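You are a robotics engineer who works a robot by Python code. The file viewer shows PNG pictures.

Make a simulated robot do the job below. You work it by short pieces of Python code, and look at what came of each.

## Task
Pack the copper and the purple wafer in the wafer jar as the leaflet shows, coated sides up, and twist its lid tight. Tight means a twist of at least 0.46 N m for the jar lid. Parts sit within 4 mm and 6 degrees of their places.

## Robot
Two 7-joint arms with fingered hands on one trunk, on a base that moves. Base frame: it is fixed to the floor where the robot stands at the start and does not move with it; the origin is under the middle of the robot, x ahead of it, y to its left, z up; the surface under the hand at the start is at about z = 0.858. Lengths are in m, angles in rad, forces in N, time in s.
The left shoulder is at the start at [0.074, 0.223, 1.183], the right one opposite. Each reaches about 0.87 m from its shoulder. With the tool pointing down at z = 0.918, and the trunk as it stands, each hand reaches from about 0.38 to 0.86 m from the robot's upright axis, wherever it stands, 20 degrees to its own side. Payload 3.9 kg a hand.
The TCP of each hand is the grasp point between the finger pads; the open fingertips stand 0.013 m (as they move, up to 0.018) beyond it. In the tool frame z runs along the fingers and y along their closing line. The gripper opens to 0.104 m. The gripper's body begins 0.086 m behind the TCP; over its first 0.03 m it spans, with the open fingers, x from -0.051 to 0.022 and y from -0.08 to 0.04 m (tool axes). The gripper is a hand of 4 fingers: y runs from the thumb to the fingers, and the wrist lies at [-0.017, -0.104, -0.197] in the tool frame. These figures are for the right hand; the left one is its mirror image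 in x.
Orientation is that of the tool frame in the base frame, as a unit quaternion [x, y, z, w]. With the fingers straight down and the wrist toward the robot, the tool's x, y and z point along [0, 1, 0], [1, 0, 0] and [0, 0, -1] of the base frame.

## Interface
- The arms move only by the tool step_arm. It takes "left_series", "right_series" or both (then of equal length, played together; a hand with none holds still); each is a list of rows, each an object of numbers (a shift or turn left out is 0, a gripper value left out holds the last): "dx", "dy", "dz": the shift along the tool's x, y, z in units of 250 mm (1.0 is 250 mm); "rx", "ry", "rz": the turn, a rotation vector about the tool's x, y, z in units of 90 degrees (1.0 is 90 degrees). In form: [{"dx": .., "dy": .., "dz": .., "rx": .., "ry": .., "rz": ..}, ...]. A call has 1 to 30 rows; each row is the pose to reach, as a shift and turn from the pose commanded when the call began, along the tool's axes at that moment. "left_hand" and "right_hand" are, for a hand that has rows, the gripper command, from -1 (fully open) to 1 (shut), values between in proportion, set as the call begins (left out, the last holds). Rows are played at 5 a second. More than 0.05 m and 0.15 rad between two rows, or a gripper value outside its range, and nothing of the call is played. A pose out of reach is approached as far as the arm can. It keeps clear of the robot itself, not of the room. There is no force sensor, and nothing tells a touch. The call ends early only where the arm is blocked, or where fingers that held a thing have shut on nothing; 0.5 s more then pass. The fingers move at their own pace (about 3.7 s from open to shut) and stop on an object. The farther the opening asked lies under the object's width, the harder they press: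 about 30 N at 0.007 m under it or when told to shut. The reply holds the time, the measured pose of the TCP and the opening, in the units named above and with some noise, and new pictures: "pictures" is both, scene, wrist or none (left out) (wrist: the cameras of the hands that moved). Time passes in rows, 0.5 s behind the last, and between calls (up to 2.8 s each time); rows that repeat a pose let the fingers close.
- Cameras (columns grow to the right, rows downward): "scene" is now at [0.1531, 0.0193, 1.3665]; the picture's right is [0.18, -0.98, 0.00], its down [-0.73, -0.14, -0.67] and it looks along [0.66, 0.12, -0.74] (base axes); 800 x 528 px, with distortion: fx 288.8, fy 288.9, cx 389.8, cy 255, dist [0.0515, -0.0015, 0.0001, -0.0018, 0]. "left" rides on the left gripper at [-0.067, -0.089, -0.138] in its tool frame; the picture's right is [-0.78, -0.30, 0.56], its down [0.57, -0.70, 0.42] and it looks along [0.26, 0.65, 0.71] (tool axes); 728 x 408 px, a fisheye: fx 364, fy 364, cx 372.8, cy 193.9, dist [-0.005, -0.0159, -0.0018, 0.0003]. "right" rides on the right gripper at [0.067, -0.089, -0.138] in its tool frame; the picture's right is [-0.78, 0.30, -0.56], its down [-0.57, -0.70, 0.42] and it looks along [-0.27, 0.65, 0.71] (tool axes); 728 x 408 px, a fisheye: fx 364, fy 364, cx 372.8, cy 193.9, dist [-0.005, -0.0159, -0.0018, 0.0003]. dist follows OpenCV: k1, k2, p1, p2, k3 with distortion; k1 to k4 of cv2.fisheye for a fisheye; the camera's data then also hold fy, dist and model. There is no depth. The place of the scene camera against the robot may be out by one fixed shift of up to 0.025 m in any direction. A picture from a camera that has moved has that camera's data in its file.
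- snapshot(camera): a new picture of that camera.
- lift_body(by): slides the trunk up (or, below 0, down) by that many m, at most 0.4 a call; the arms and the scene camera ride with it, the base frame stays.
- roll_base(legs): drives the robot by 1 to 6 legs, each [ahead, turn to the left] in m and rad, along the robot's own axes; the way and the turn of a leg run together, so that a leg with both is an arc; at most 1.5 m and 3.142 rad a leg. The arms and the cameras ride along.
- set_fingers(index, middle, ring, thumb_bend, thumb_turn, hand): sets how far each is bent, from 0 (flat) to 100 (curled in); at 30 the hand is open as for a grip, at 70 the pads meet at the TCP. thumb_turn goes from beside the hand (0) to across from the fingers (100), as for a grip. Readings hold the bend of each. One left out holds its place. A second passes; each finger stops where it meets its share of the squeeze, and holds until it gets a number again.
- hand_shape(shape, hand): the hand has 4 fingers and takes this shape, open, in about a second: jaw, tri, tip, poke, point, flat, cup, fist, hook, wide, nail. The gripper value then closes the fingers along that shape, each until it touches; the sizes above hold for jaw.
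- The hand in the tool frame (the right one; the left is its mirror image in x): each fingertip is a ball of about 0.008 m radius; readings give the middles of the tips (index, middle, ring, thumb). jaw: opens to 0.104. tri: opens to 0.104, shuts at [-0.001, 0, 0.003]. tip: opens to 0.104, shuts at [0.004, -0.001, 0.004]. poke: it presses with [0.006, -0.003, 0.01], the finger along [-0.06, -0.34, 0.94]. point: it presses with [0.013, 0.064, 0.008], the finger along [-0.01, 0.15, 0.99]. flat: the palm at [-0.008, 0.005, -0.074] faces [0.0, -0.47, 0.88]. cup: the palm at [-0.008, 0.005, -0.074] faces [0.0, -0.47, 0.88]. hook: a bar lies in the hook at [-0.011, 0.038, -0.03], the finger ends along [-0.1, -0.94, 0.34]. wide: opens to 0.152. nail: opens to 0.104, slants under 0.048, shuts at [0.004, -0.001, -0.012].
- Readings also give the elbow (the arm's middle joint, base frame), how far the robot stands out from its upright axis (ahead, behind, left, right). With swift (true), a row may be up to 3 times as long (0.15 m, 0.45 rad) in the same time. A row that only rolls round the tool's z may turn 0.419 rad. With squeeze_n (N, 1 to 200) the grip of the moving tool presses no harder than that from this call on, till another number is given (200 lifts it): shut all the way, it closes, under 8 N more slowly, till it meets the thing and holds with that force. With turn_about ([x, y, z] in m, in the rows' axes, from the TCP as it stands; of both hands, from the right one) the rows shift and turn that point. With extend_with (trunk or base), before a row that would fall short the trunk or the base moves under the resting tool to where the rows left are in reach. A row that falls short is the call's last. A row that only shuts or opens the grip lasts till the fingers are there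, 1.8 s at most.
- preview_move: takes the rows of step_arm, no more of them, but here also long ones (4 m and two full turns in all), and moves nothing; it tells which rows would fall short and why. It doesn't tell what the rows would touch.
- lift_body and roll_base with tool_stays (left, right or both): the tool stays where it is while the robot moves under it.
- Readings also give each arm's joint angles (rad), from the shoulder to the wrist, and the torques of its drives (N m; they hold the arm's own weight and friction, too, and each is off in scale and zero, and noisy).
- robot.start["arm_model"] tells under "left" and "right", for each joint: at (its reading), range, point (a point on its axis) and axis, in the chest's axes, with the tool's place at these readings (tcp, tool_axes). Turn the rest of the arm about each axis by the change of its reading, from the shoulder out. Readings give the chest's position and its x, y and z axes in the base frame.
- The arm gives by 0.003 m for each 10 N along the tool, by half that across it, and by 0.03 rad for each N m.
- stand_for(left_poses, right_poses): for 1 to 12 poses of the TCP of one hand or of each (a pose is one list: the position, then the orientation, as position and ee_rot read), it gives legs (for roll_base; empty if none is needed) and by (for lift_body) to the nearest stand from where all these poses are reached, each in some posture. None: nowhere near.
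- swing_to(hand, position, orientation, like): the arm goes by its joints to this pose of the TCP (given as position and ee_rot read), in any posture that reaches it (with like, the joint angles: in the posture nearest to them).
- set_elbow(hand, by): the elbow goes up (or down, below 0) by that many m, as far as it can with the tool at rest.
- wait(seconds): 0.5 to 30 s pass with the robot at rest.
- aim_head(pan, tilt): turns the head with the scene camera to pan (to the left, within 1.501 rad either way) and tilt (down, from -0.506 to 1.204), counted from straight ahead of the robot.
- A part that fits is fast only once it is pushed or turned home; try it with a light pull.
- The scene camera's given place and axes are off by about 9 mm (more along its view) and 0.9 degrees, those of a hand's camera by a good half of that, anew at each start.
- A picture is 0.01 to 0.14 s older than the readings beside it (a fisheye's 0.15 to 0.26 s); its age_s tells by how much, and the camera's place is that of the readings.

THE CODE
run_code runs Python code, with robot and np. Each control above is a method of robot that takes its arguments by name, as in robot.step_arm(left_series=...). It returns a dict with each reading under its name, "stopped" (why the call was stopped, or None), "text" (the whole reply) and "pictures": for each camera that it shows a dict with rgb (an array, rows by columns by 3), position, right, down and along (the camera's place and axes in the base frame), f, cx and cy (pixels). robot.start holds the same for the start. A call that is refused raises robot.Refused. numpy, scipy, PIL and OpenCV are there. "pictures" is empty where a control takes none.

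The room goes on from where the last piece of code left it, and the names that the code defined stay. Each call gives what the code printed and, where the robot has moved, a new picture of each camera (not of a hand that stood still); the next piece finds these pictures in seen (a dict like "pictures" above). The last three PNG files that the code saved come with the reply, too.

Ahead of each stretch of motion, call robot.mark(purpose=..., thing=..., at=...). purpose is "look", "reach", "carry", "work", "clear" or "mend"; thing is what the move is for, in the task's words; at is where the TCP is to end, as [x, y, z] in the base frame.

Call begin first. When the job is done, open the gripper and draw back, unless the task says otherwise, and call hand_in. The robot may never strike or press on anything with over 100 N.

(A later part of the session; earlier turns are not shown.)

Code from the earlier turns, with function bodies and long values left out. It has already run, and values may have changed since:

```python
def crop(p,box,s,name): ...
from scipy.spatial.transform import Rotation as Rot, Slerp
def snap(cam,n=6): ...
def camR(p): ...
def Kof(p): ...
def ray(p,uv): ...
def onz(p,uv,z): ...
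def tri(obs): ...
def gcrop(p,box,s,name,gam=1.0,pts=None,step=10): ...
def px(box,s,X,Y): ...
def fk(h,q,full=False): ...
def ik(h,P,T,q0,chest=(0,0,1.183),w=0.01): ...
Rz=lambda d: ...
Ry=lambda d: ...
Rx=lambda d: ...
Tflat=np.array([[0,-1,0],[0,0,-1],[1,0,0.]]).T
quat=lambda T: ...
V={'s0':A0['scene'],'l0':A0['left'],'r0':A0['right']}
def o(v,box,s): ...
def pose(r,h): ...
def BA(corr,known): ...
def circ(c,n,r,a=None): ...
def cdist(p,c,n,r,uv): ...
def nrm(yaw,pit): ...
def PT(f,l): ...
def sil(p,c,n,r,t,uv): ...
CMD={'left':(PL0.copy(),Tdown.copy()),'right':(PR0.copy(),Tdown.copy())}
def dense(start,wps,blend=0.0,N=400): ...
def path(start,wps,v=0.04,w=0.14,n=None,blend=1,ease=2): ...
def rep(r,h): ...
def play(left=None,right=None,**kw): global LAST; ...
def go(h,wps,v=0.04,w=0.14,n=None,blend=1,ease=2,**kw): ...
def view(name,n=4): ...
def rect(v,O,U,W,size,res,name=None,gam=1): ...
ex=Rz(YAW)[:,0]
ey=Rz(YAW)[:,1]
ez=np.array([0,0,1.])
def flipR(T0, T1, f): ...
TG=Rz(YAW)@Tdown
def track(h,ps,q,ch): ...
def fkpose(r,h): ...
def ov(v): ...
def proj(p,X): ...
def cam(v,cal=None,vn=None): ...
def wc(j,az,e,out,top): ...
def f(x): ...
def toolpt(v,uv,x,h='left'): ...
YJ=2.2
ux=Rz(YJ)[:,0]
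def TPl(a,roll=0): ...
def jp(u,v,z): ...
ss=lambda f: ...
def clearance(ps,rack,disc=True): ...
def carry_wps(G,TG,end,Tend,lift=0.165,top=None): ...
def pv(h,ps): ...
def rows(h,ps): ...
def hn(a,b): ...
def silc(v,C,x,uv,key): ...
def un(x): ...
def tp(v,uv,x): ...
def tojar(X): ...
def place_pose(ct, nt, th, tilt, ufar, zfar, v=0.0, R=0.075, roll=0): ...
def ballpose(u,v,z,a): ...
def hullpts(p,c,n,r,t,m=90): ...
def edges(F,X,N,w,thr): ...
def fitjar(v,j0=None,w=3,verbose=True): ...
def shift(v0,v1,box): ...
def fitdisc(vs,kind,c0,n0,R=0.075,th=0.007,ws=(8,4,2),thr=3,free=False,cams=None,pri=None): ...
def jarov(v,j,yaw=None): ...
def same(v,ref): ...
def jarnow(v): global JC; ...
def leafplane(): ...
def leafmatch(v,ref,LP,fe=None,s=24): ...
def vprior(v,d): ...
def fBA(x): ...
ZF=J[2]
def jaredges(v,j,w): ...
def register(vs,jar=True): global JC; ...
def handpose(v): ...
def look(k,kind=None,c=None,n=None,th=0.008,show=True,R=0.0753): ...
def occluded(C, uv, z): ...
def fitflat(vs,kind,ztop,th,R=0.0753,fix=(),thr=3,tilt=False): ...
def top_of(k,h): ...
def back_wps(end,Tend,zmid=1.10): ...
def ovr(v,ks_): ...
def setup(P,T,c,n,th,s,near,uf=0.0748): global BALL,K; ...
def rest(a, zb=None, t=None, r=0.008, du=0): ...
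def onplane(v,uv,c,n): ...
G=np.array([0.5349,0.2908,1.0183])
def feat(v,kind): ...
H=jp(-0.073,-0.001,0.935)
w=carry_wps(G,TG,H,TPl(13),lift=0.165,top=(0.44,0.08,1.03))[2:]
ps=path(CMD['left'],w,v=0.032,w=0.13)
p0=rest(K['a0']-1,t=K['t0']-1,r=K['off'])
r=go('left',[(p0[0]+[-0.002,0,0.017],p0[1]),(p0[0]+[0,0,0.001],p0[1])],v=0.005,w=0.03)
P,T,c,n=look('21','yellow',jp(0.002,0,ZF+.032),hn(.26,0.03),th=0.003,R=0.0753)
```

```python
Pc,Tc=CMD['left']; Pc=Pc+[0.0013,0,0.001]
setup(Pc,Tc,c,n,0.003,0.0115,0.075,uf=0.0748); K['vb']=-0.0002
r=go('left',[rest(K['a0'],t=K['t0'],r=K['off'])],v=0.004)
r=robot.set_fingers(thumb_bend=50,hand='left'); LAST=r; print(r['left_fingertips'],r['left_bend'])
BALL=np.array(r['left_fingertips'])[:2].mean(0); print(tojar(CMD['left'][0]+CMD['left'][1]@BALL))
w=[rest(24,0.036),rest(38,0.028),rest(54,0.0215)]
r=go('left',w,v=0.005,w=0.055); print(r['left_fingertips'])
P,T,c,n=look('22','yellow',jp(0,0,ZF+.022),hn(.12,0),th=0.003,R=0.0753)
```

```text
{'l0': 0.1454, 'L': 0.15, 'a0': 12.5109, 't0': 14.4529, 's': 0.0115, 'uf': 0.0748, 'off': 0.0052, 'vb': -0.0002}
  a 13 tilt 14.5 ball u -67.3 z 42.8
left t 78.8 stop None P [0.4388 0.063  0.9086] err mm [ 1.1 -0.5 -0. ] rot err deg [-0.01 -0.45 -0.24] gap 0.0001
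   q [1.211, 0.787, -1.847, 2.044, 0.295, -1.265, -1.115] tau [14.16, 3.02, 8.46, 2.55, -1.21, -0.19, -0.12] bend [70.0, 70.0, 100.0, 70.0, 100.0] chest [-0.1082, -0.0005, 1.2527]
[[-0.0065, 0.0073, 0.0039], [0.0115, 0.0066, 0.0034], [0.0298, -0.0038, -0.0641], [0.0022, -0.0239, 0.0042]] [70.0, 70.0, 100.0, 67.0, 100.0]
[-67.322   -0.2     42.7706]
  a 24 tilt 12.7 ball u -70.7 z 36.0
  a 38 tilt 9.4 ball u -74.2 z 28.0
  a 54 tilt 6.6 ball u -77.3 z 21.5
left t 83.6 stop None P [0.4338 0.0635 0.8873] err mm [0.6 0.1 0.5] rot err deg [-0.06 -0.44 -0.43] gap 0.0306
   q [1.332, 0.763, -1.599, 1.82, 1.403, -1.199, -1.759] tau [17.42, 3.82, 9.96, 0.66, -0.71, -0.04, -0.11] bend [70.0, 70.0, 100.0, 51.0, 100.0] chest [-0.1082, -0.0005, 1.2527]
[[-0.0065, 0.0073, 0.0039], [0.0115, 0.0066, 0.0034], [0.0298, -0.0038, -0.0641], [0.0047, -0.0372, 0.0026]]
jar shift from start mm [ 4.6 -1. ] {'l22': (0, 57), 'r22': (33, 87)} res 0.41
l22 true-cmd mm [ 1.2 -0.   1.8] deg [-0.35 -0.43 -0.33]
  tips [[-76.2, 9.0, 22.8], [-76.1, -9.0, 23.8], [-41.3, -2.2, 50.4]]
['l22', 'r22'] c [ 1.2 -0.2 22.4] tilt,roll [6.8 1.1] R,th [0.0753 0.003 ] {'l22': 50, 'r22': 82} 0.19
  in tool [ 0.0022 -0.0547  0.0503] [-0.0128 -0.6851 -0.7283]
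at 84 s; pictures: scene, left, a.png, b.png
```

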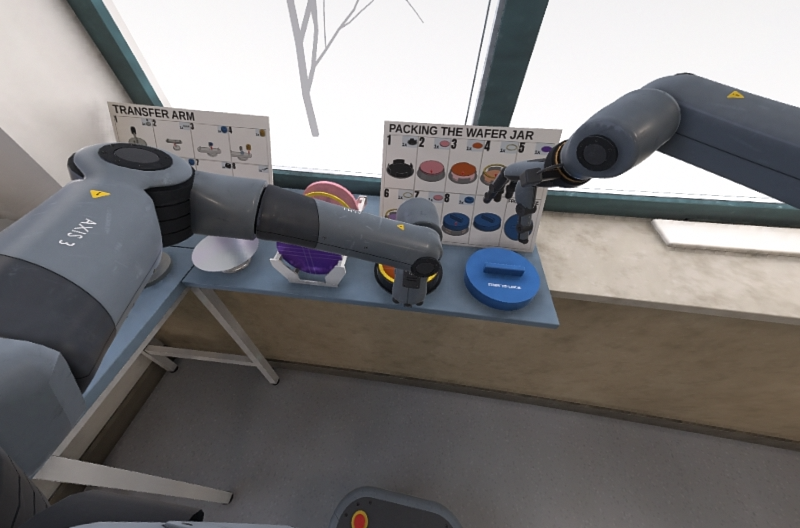

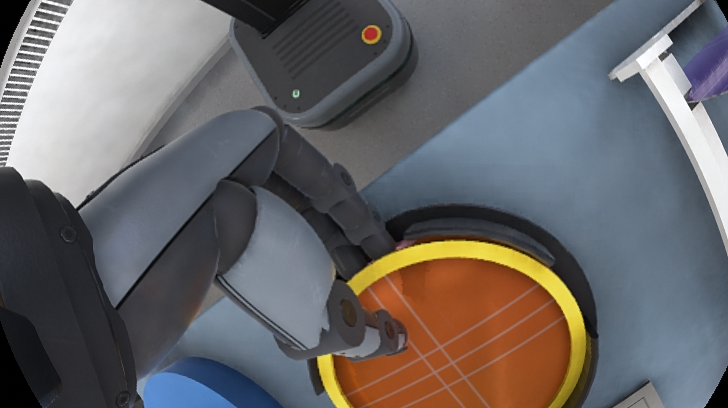

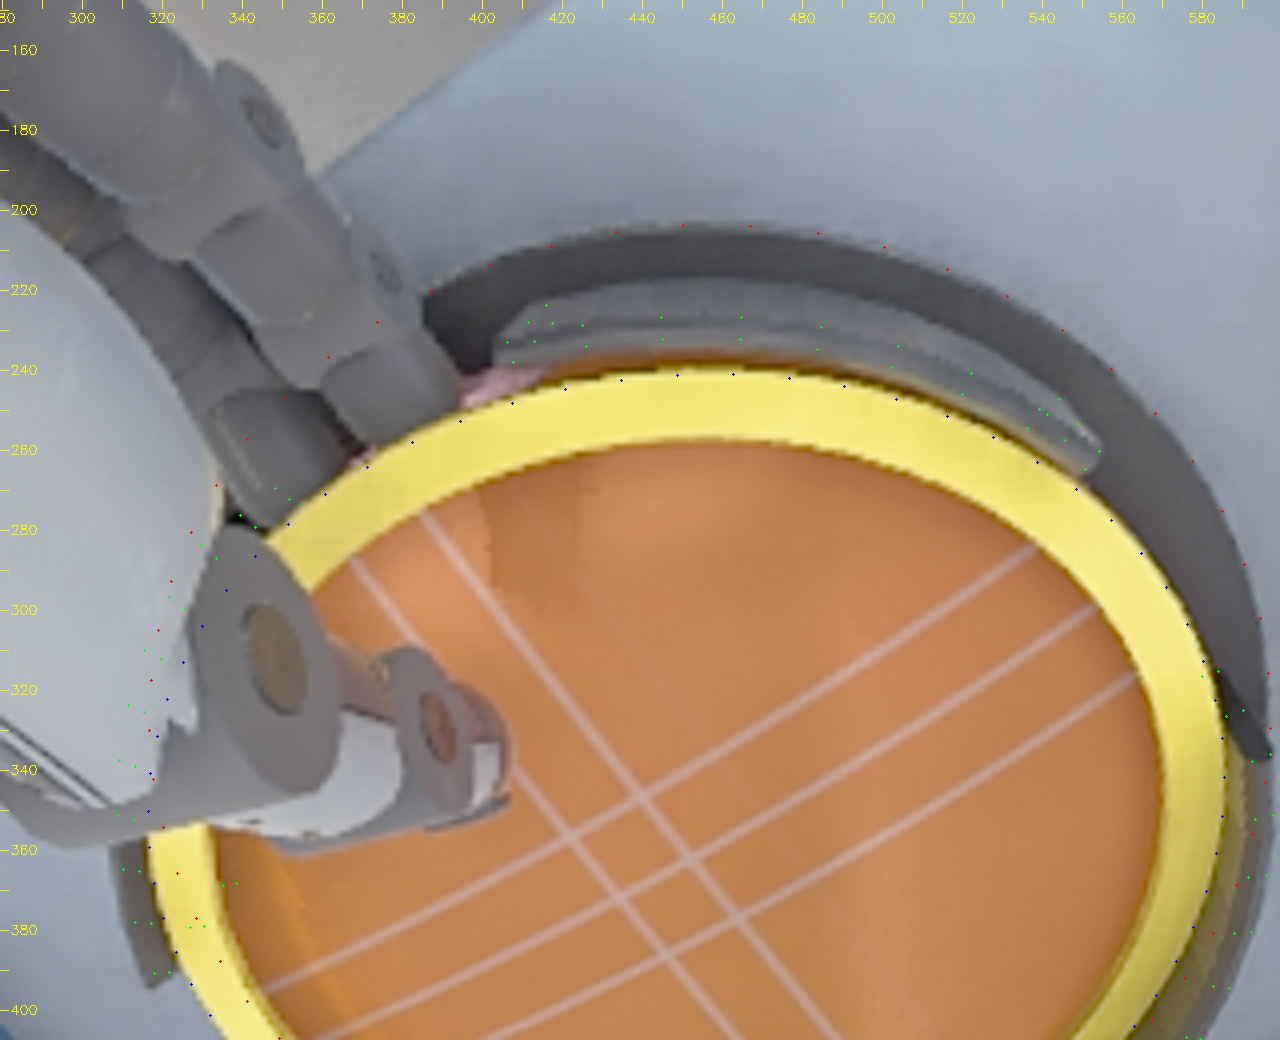

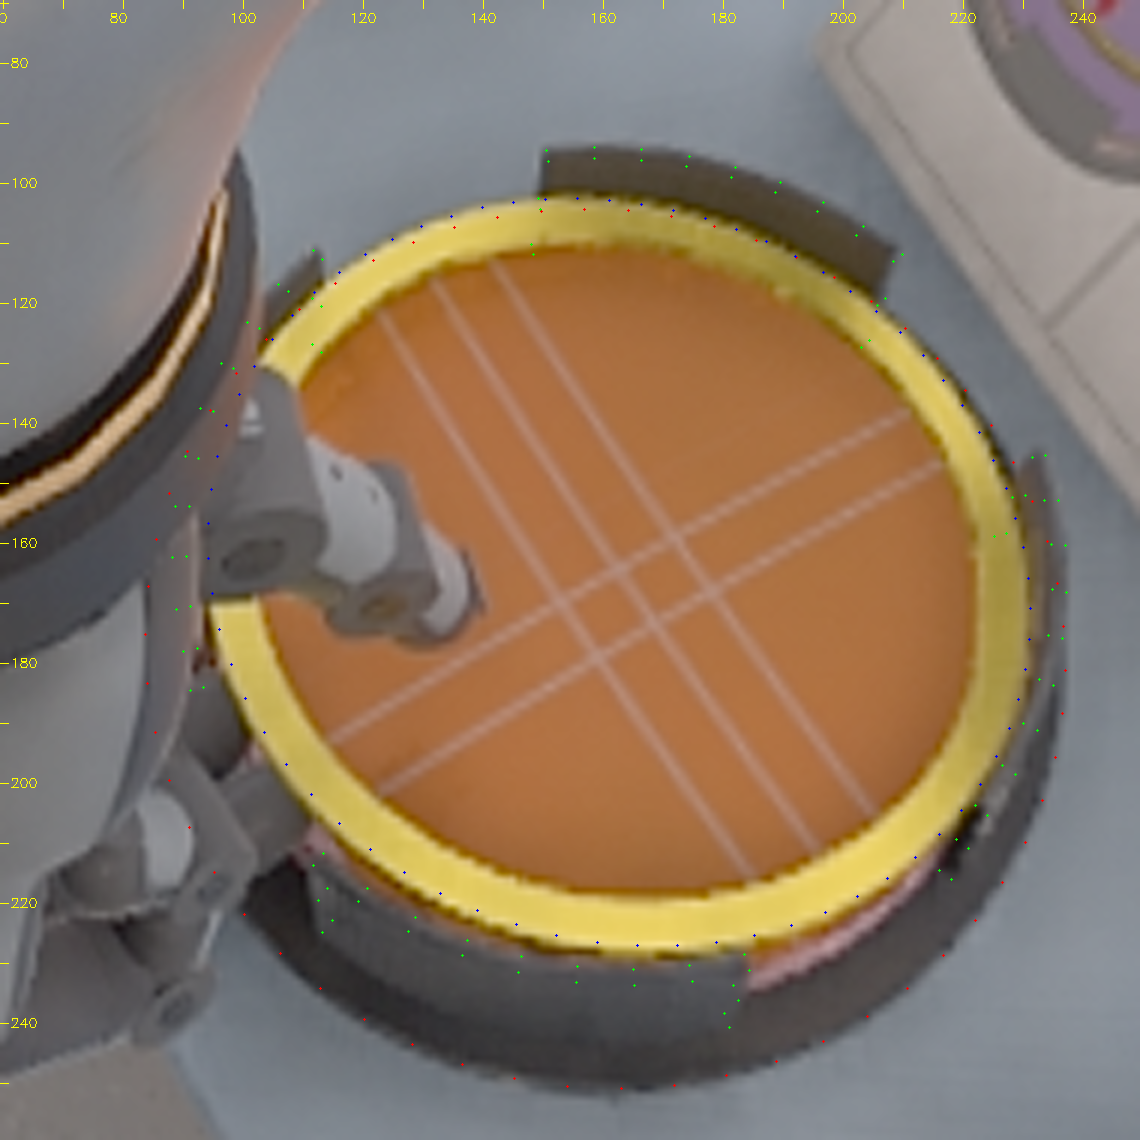

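```python
Pc,Tc=CMD['left']
robot.mark(purpose='clear',thing='yellow ring',at=(Pc-ux*.018-ez*.005).tolist())
r=go('left',[(Pc-ux*0.0025-ez*0.0033,Tc),(Pc-ux*0.007-ez*0.0055,Tc),(Pc-ux*0.018-ez*0.0055,Tc)],v=0.003)
view('l23');view('r23');register(['l23','r23']);handpose('l23')
x=fitflat(['l23','r23'],'yellow',ZF+.0145,.003,R=.0753,fix=(3,4),tilt=True)
gcrop(V['r23'],(60,70,250,260),6,'b.png',0.55)
```

```text
left t 85.7 stop None P [0.4166 0.0627 0.882 ] err mm [1.4 0.  0.7] rot err deg [-0.23 -0.62 -0.4 ] gap 0.0304
   q [1.339, 0.78, -1.632, 1.883, 1.377, -1.176, -1.702] tau [16.66, 3.5, 9.62, 0.7, -0.71, -0.01, -0.05] bend [70.0, 70.0, 100.0, 51.0, 100.0] chest [-0.1081, 0.0008, 1.253]
jar shift from start mm [ 4.5 -1. ] {'l23': (0, 57), 'r23': (33, 93)} res 0.37
l23 true-cmd mm [ 2.2  0.1 -3.5] deg [ 0.04 -0.76 -0.43]
yellow top centre [ 1.6  0.1 13.5] R,th [75.3  3. ] tilt [ 0.1 -0.8] {'l23': 51, 'r23': 116} 0.18
at 86 s; pictures: scene, left, b.png
```

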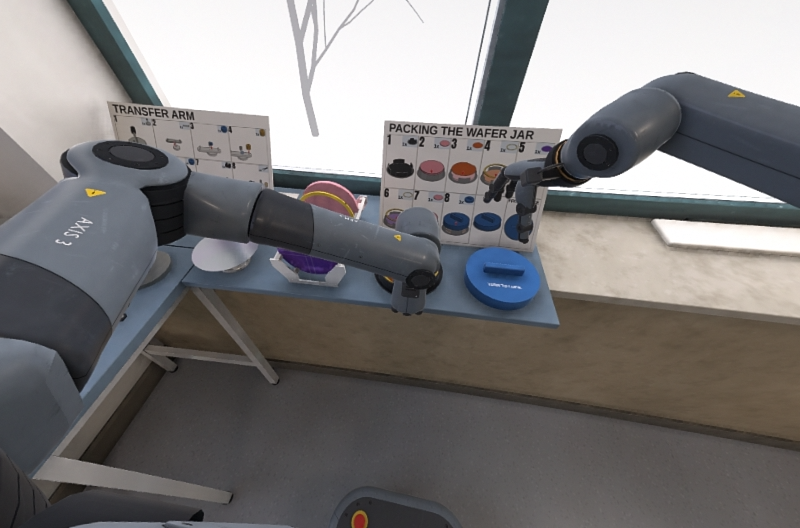

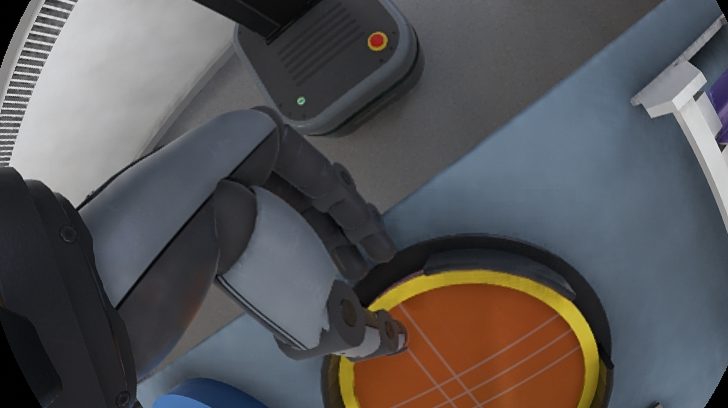

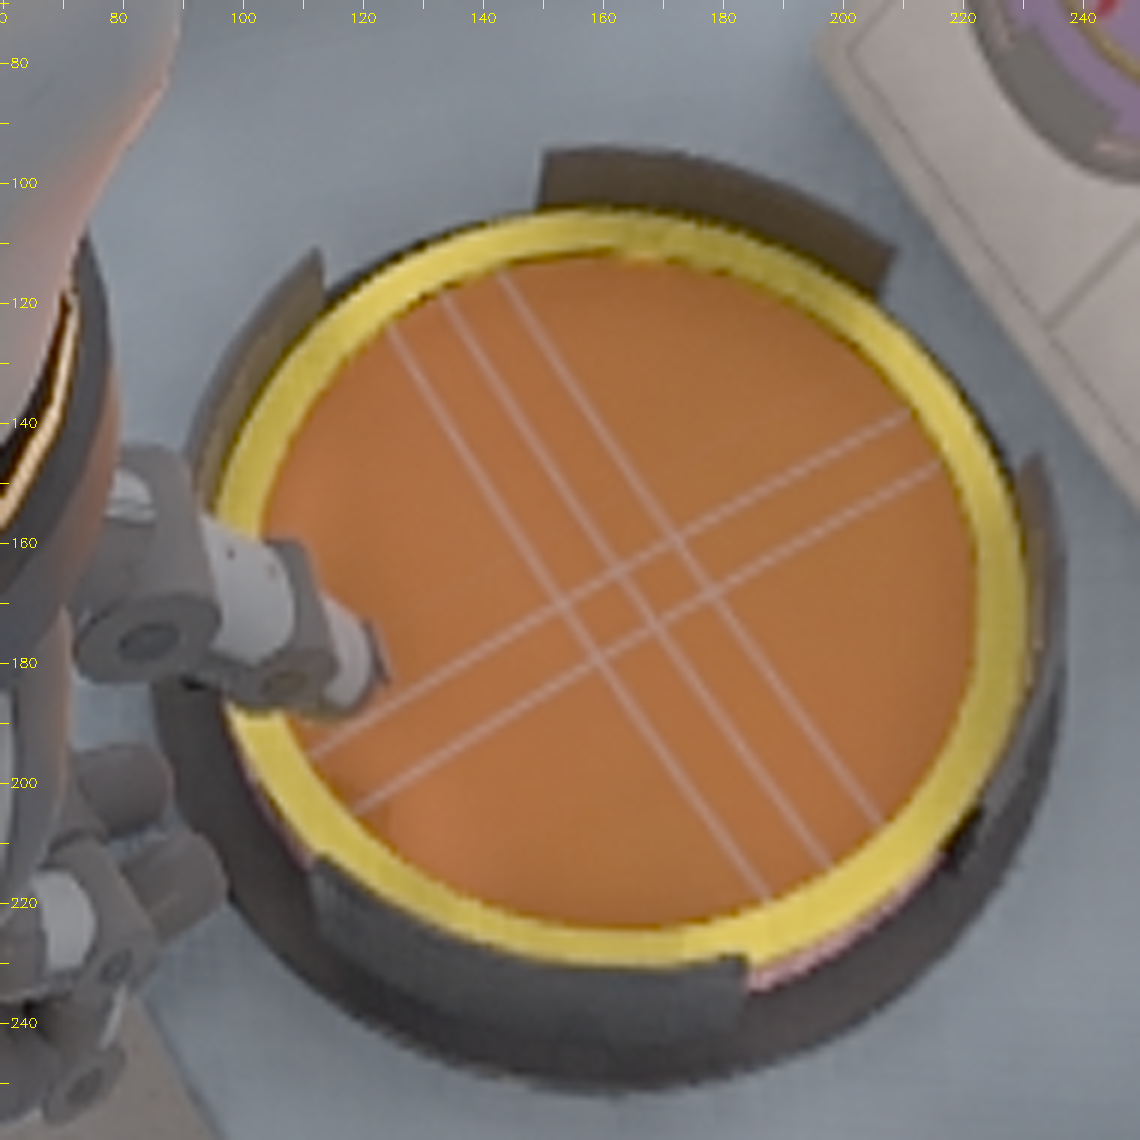

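```python
def resync(h):
    P,T=pose(LAST,h); P2,T2=fkpose(LAST,h); print('reading-fk',((P-P2)*1000).round(1))
    CMD[h]=(P,Rot.from_matrix([T,T2]).mean().as_matrix())
resync('left')
Gp=top_of('purple',0.069)-ey*0.0025+ex*0.0028-ez*0.0015; print(Gp)
robot.mark(purpose='reach',thing='purple wafer',at=Gp.tolist())
ps=path(CMD['left'],back_wps(Gp+[0,0,0.033],TG),v=0.035,w=0.14); print(len(ps),clearance(ps,['pad1','ring2','purple'],disc=False))
pv('left',ps+[(Gp,TG),(Gp+[0,0,.165],TG)])
r=play(left=ps,left_hand=0.55); print(r['left_fingertips'])
view('l24');view('r24');view('s24'); register(['l24','r24','s24']); P,T=handpose('l24')
fitflat(['l24','r24','s24'],'yellow',ZF+.0145,.003,R=.0753,fix=(4,))
gcrop(V['l24'],(290,130,620,408),4,'a.png',0.6,ovr('l24',['purple','ring2']))
```

```text
reading-fk [-0.6 -0.  -0.8]
[0.4465 0.2866 1.0132]
25 {'pad1': 0.159, 'ring2': 0.111, 'purple': 0.031, 'leaflet': 0.187, 'leaflet2': 0.252, 'rails': 0.12, 'jar': 0.018, 'right': 0.149}
every row is in reach
left t 91.1 stop None P [0.4449 0.2863 1.0463] err mm [-1.6 -0.3  0.1] rot err deg [0.16 0.17 0.03] gap 0.0208
   q [1.082, 1.672, -1.283, 2.257, 0.951, -0.915, 1.185] tau [12.41, 6.2, 10.08, -0.67, -1.1, 0.37, 0.0] bend [61.0, 61.0, 95.0, 62.0, 100.0] chest [-0.1087, -0.0002, 1.2537]
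[[-0.0079, 0.0191, 0.0039], [0.0104, 0.0202, 0.0046], [0.03, -0.0072, -0.0544], [0.0005, -0.0202, 0.0025]]
jar shift from start mm [ 4.9 -0.7] {'l24': (15, 112), 'r24': (33, 113), 's24': (28, 113)} res 0.28
l24 true-cmd mm [-2.  -2.6 -1.4] deg [ 0.35  0.24 -0.56]
yellow top centre [ 1.2  0.2 14.5] R,th [75.1  3. ] tilt [ 0. -0.] {'l24': 123, 'r24': 125, 's24': 101} 0.11
at 91 s; pictures: scene, left, a.png
```

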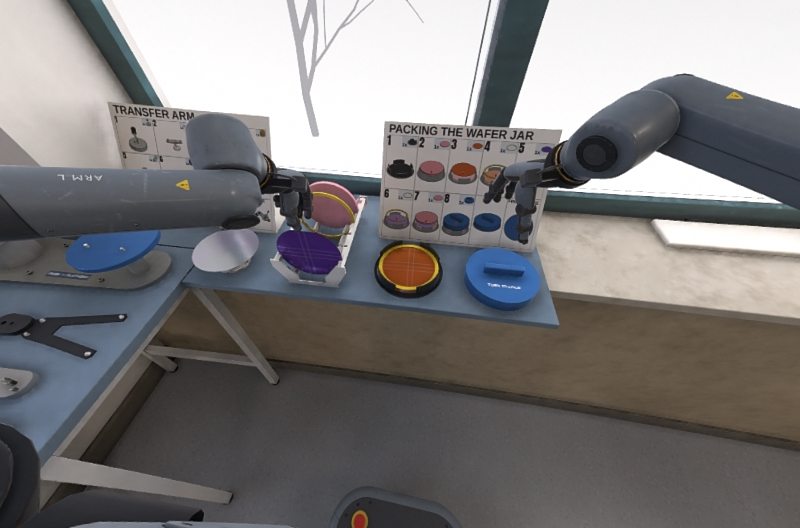

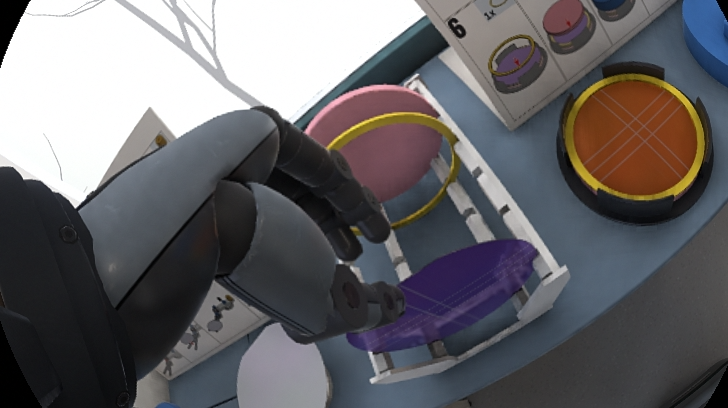

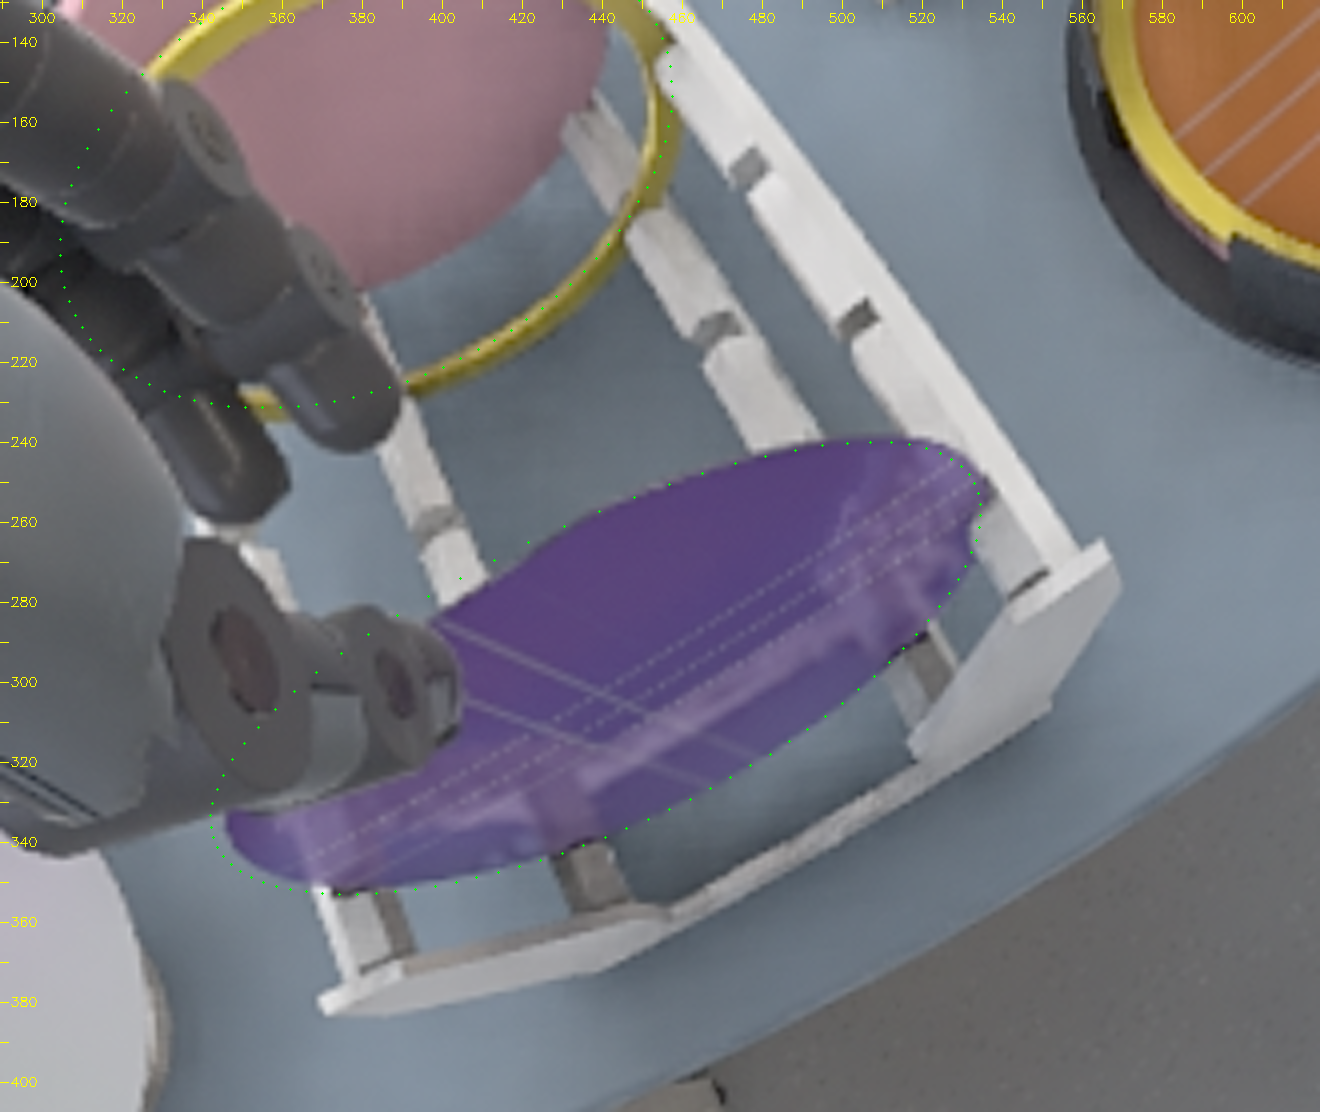

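```python
G=np.array([0.4483,0.2874,1.0123])
r=go('left',[(G,TG)],v=0.015)
r=play(left=[CMD['left']]*2,left_hand=1,squeeze_n=6)
print(r['left_fingertips'])
view('l25'); gcrop(V['l25'],(290,150,600,408),4,'a.png',0.6)
```

```text
left t 92.5 stop None P [0.448  0.2857 1.0126] err mm [-0.3 -1.7  0.3] rot err deg [ 0.16  0.33 -0.13] gap 0.0208
   q [1.018, 1.625, -1.311, 2.222, 0.841, -0.876, 1.236] tau [11.72, 6.52, 9.69, -0.19, -1.24, 0.49, 0.02] bend [61.0, 61.0, 95.0, 62.0, 100.0] chest [-0.1087, -0.0004, 1.2537]
left t 94.0 stop None P [0.4476 0.2868 1.0123] err mm [-0.7 -0.6  0. ] rot err deg [ 0.16  0.33 -0.13] gap 0.0
   q [1.016, 1.625, -1.311, 2.224, 0.841, -0.876, 1.236] tau [12.5, 6.76, 10.38, -0.52, -1.43, 0.45, -0.01] bend [70.0, 71.0, 97.0, 70.0, 100.0] chest [-0.109, -0.0004, 1.2537]
[[-0.0064, 0.0048, 0.0037], [0.0113, 0.0053, 0.0038], [0.0299, -0.0064, -0.058], [-0.0001, -0.0078, 0.0031]]
at 94 s; pictures: scene, left, a.png
```

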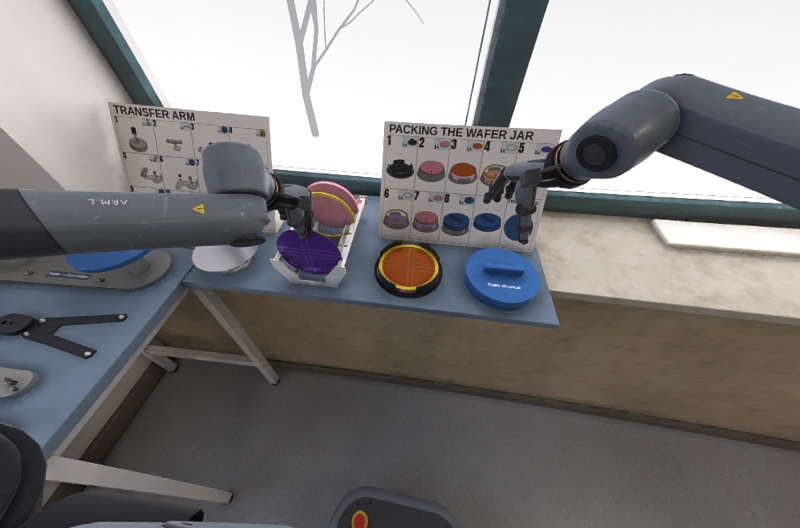

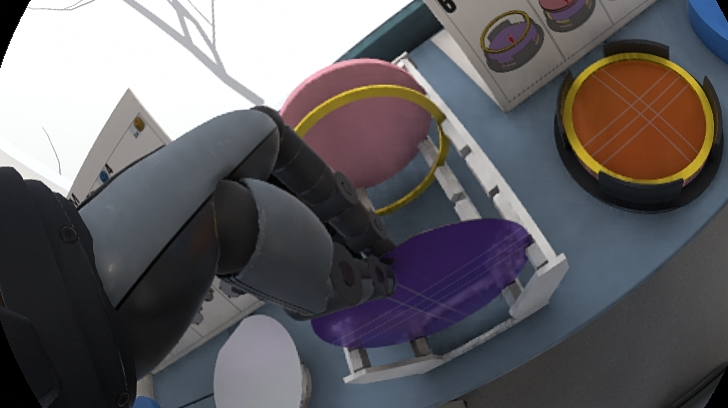

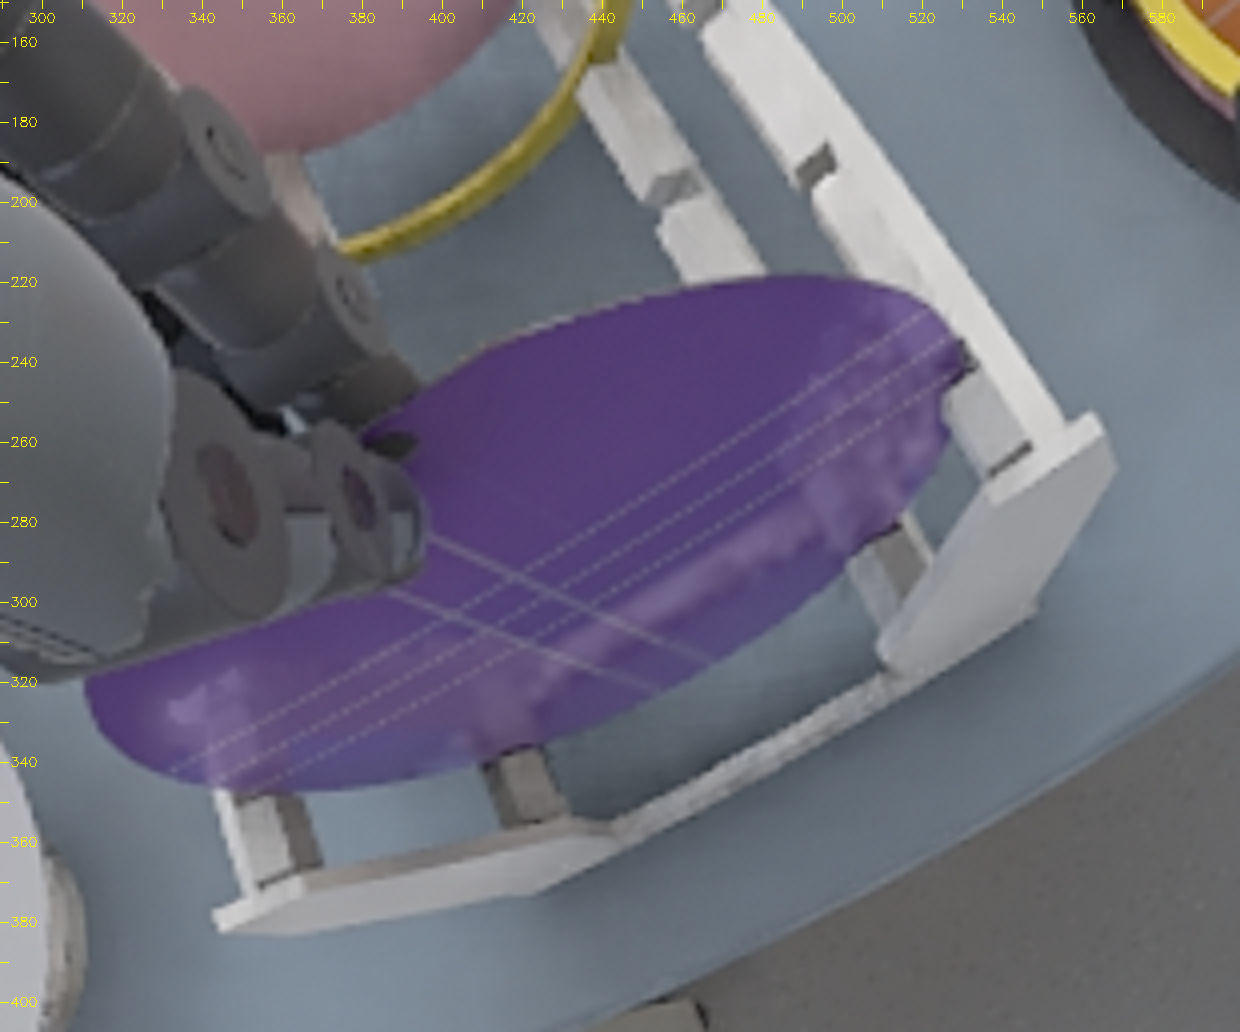

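```python
def lift_carry(G,H,a,rack,top,name):
    robot.mark(purpose='carry',thing=name,at=[float(H[0]),float(H[1]),0.9])
    w=carry_wps(G,TG,H,TPl(a),lift=0.165,top=top)
    t=robot.preview_move(left_series=rows('left',w))['text'].split('\n')[0]; print(t); assert 'every row' in t
    ps=path(w[1],w[2:],v=0.032,w=0.13); cl=clearance(ps,rack); print(len(ps),cl); assert min(cl.values())>0.01
    r=go('left',[w[1]],v=0.024,ease=4); tips=np.array(r['left_fingertips']); print(tips.tolist())
    assert not r['stopped']
    r=play(left=ps); print(r['left_fingertips'])
lift_carry(G,jp(-0.068,0,0.938),10,['pad1','ring2'],(0.45,0.08,1.02),'purple wafer')
P,T=CMD['left']
P,T,c,n=look('26','purple',P+T@[0,.0065,.069],T@[-.05,-1,.115],th=0.001,R=0.075)
```

```text
every row is in reach
29 {'pad1': 0.088, 'ring2': 0.057, 'leaflet': 0.053, 'leaflet2': 0.23, 'rails': 0.064, 'jar': 0.025, 'right': 0.112}
left t 96.7 stop None P [0.4487 0.2848 1.1777] err mm [ 0.4 -2.6  0.4] rot err deg [ 0.16  0.33 -0.13] gap 0.0
   q [1.274, 1.724, -1.072, 2.224, 1.349, -1.145, 0.976] tau [12.28, 5.48, 10.22, -2.58, -1.18, 0.51, -0.07] bend [70.0, 71.0, 100.0, 70.0, 100.0] chest [-0.1086, -0.0004, 1.2537]
[[-0.0064, 0.0048, 0.0037], [0.0114, 0.0062, 0.0036], [0.0298, -0.004, -0.0637], [-0.0001, -0.0078, 0.0031]]
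left t 102.9 stop None P [0.4399 0.0592 0.9376] err mm [ 0.4 -2.1 -0.4] rot err deg [0.16 0.15 0.37] gap 0.0
   q [1.363, 0.791, -1.929, 2.105, 0.351, -1.279, -1.028] tau [15.08, 3.95, 8.52, 2.24, -1.11, -0.26, -0.15] bend [69.0, 71.0, 100.0, 70.0, 100.0] chest [-0.1088, -0.0006, 1.2516]
[[-0.0071, 0.0033, 0.0051], [0.0105, 0.0061, 0.0029], [0.0298, -0.004, -0.0637], [-0.0001, -0.0078, 0.0031]]
jar shift from start mm [ 4.4 -0.8] {'l26': (24, 71), 'r26': (33, 70)} res 0.36
l26 true-cmd mm [-0.8 -1.2 -0.9] deg [0.33 0.44 0.67]
  tips [[-64.0, 6.1, 74.7], [-66.4, -11.5, 72.3], [-63.8, -1.0, 86.0]]
['l26', 'r26'] c [-5.  -3.7 58.3] tilt,roll [18.5 -3.6] R,th [0.075 0.001] {'l26': 72, 'r26': 81} 0.29
  in tool [0.0035 0.0087 0.0659] [ 0.0607 -0.9882  0.1407]
at 103 s; pictures: scene, left, a.png, b.png
```

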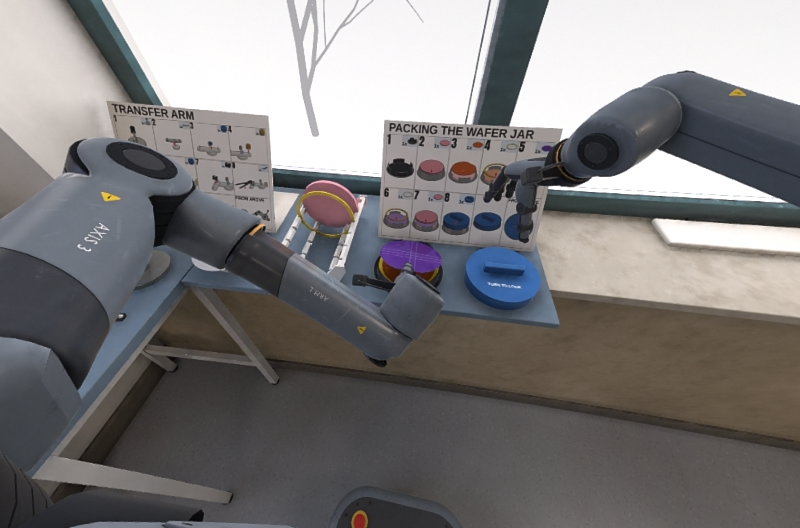

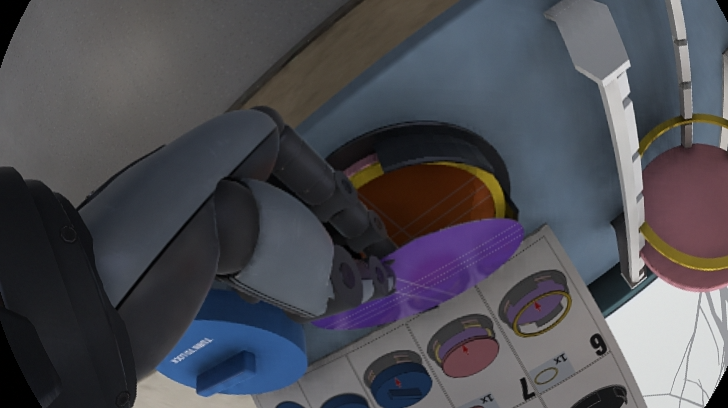

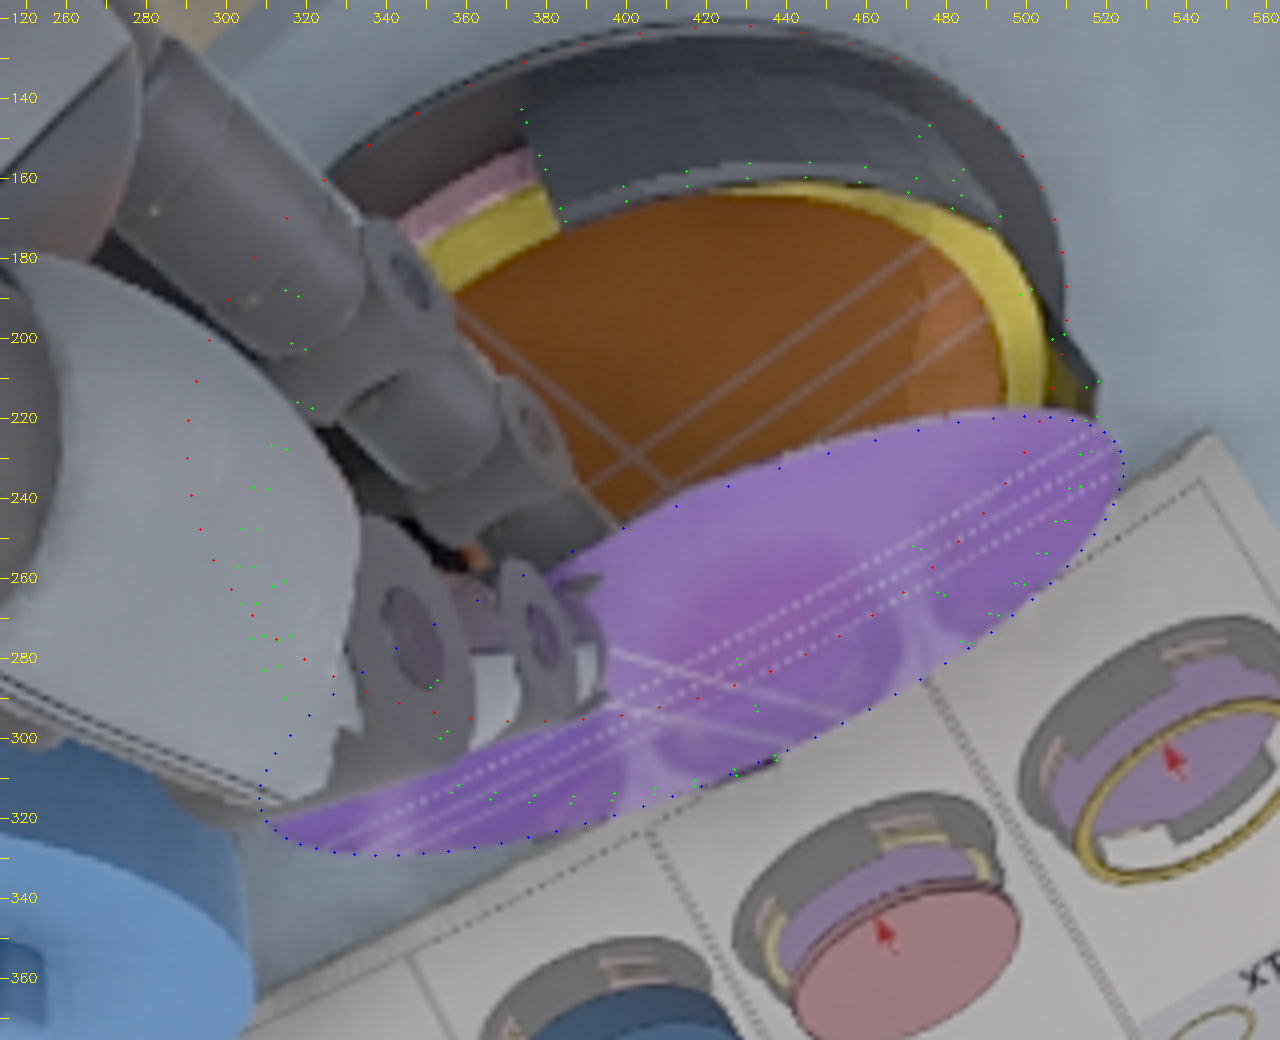

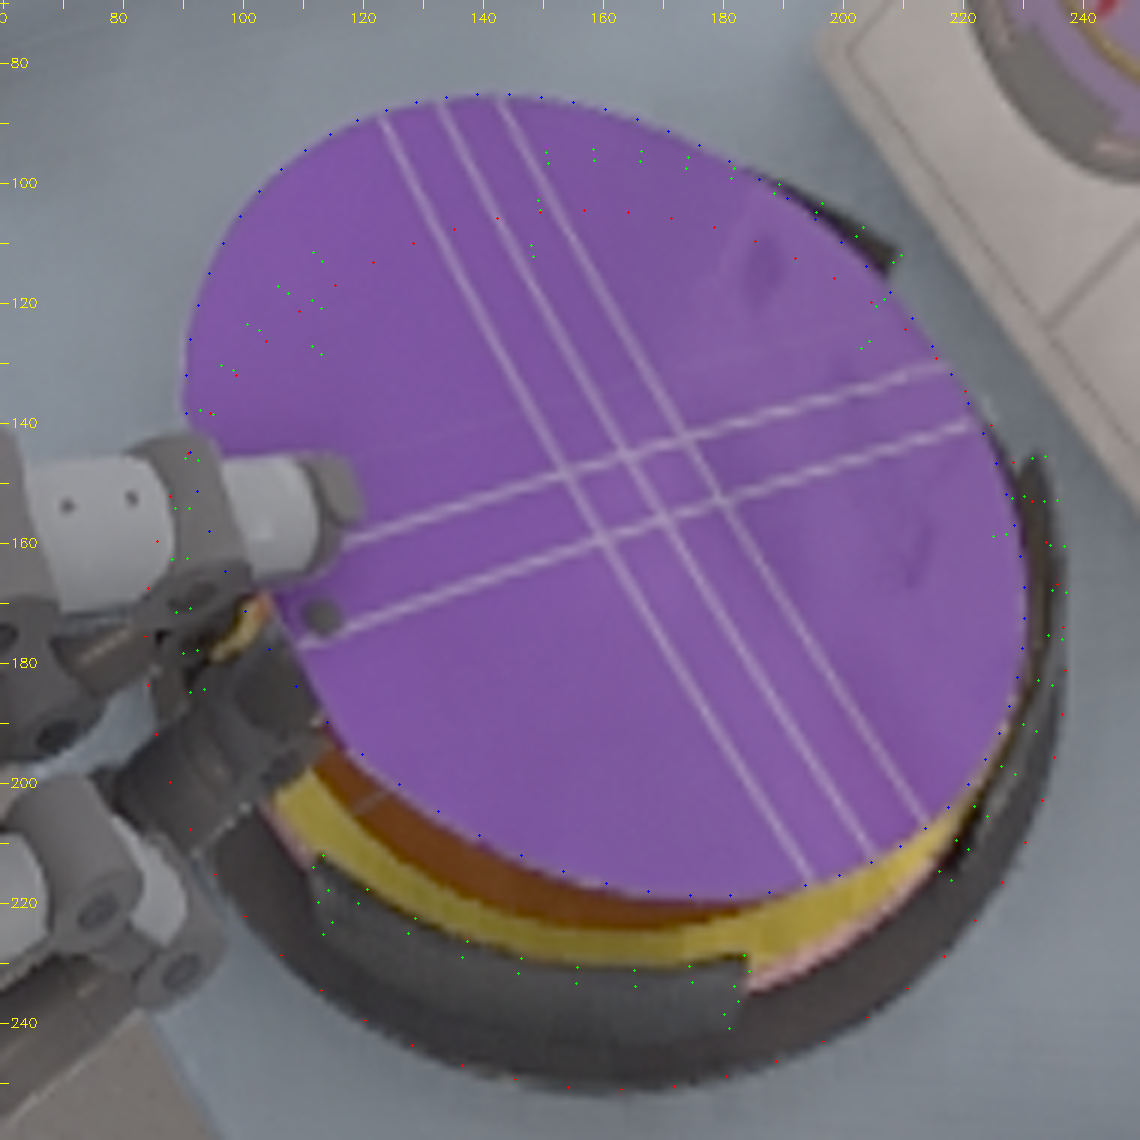

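```python
ROLL=-2.5
def TPl(a,roll=None): return Rz(YJ)@Ry(a)@Rx(ROLL if roll is None else roll)@Tflat
setup(P,T,c,n,0.001,0.0145,0.0692,uf=0.074)
p0=rest(9,t=K['t0']-(K['a0']-9),r=K['off'])
r=go('left',[(p0[0]+[-0.003,0,0.018],p0[1]),(p0[0]+[0,0,0.002],p0[1])],v=0.005,w=0.03); print(r['left_fingertips'])
P,T,c,n=look('27','purple',jp(0.002,0,ZF+.038),hn(.30,0.0),th=0.001,R=0.075)
```

```text
{'l0': 0.1369, 'L': 0.1442, 'a0': 10.4305, 't0': 18.5008, 's': 0.0145, 'uf': 0.074, 'off': 0.0044, 'vb': 0.0019}
  a 9 tilt 17.1 ball u -58.1 z 50.5
left t 104.7 stop None P [0.4453 0.0655 0.9151] err mm [-0.2  0.2 -0.9] rot err deg [ 0.1  -0.13 -0.56] gap 0.0
   q [1.309, 0.794, -1.951, 2.046, 0.244, -1.211, -0.983] tau [14.73, 3.53, 8.34, 1.81, -1.22, -0.4, -0.08] bend [70.0, 71.0, 100.0, 70.0, 100.0] chest [-0.1089, -0.0006, 1.2516]
[[-0.0069, 0.0029, 0.003], [0.0105, 0.0061, 0.0029], [0.0298, -0.004, -0.0637], [-0.0006, -0.0091, 0.0032]]
jar shift from start mm [ 5.6 -0.2] {'l27': (20, 63), 'r27': (33, 66)} res 0.35
l27 true-cmd mm [-1.  -0.1 -0.9] deg [ 0.15 -0.04 -0.34]
  tips [[-61.0, 10.0, 53.2], [-61.6, -7.5, 50.7], [-58.9, 4.2, 65.3]]
['l27', 'r27'] c [ 3.1  0.7 42. ] tilt,roll [14.6 -4.7] R,th [0.075 0.001] {'l27': 72, 'r27': 82} 0.26
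  in tool [0.002  0.0043 0.0681] [ 0.1204 -0.9877  0.0999]
at 105 s; pictures: scene, left, a.png, b.png
```

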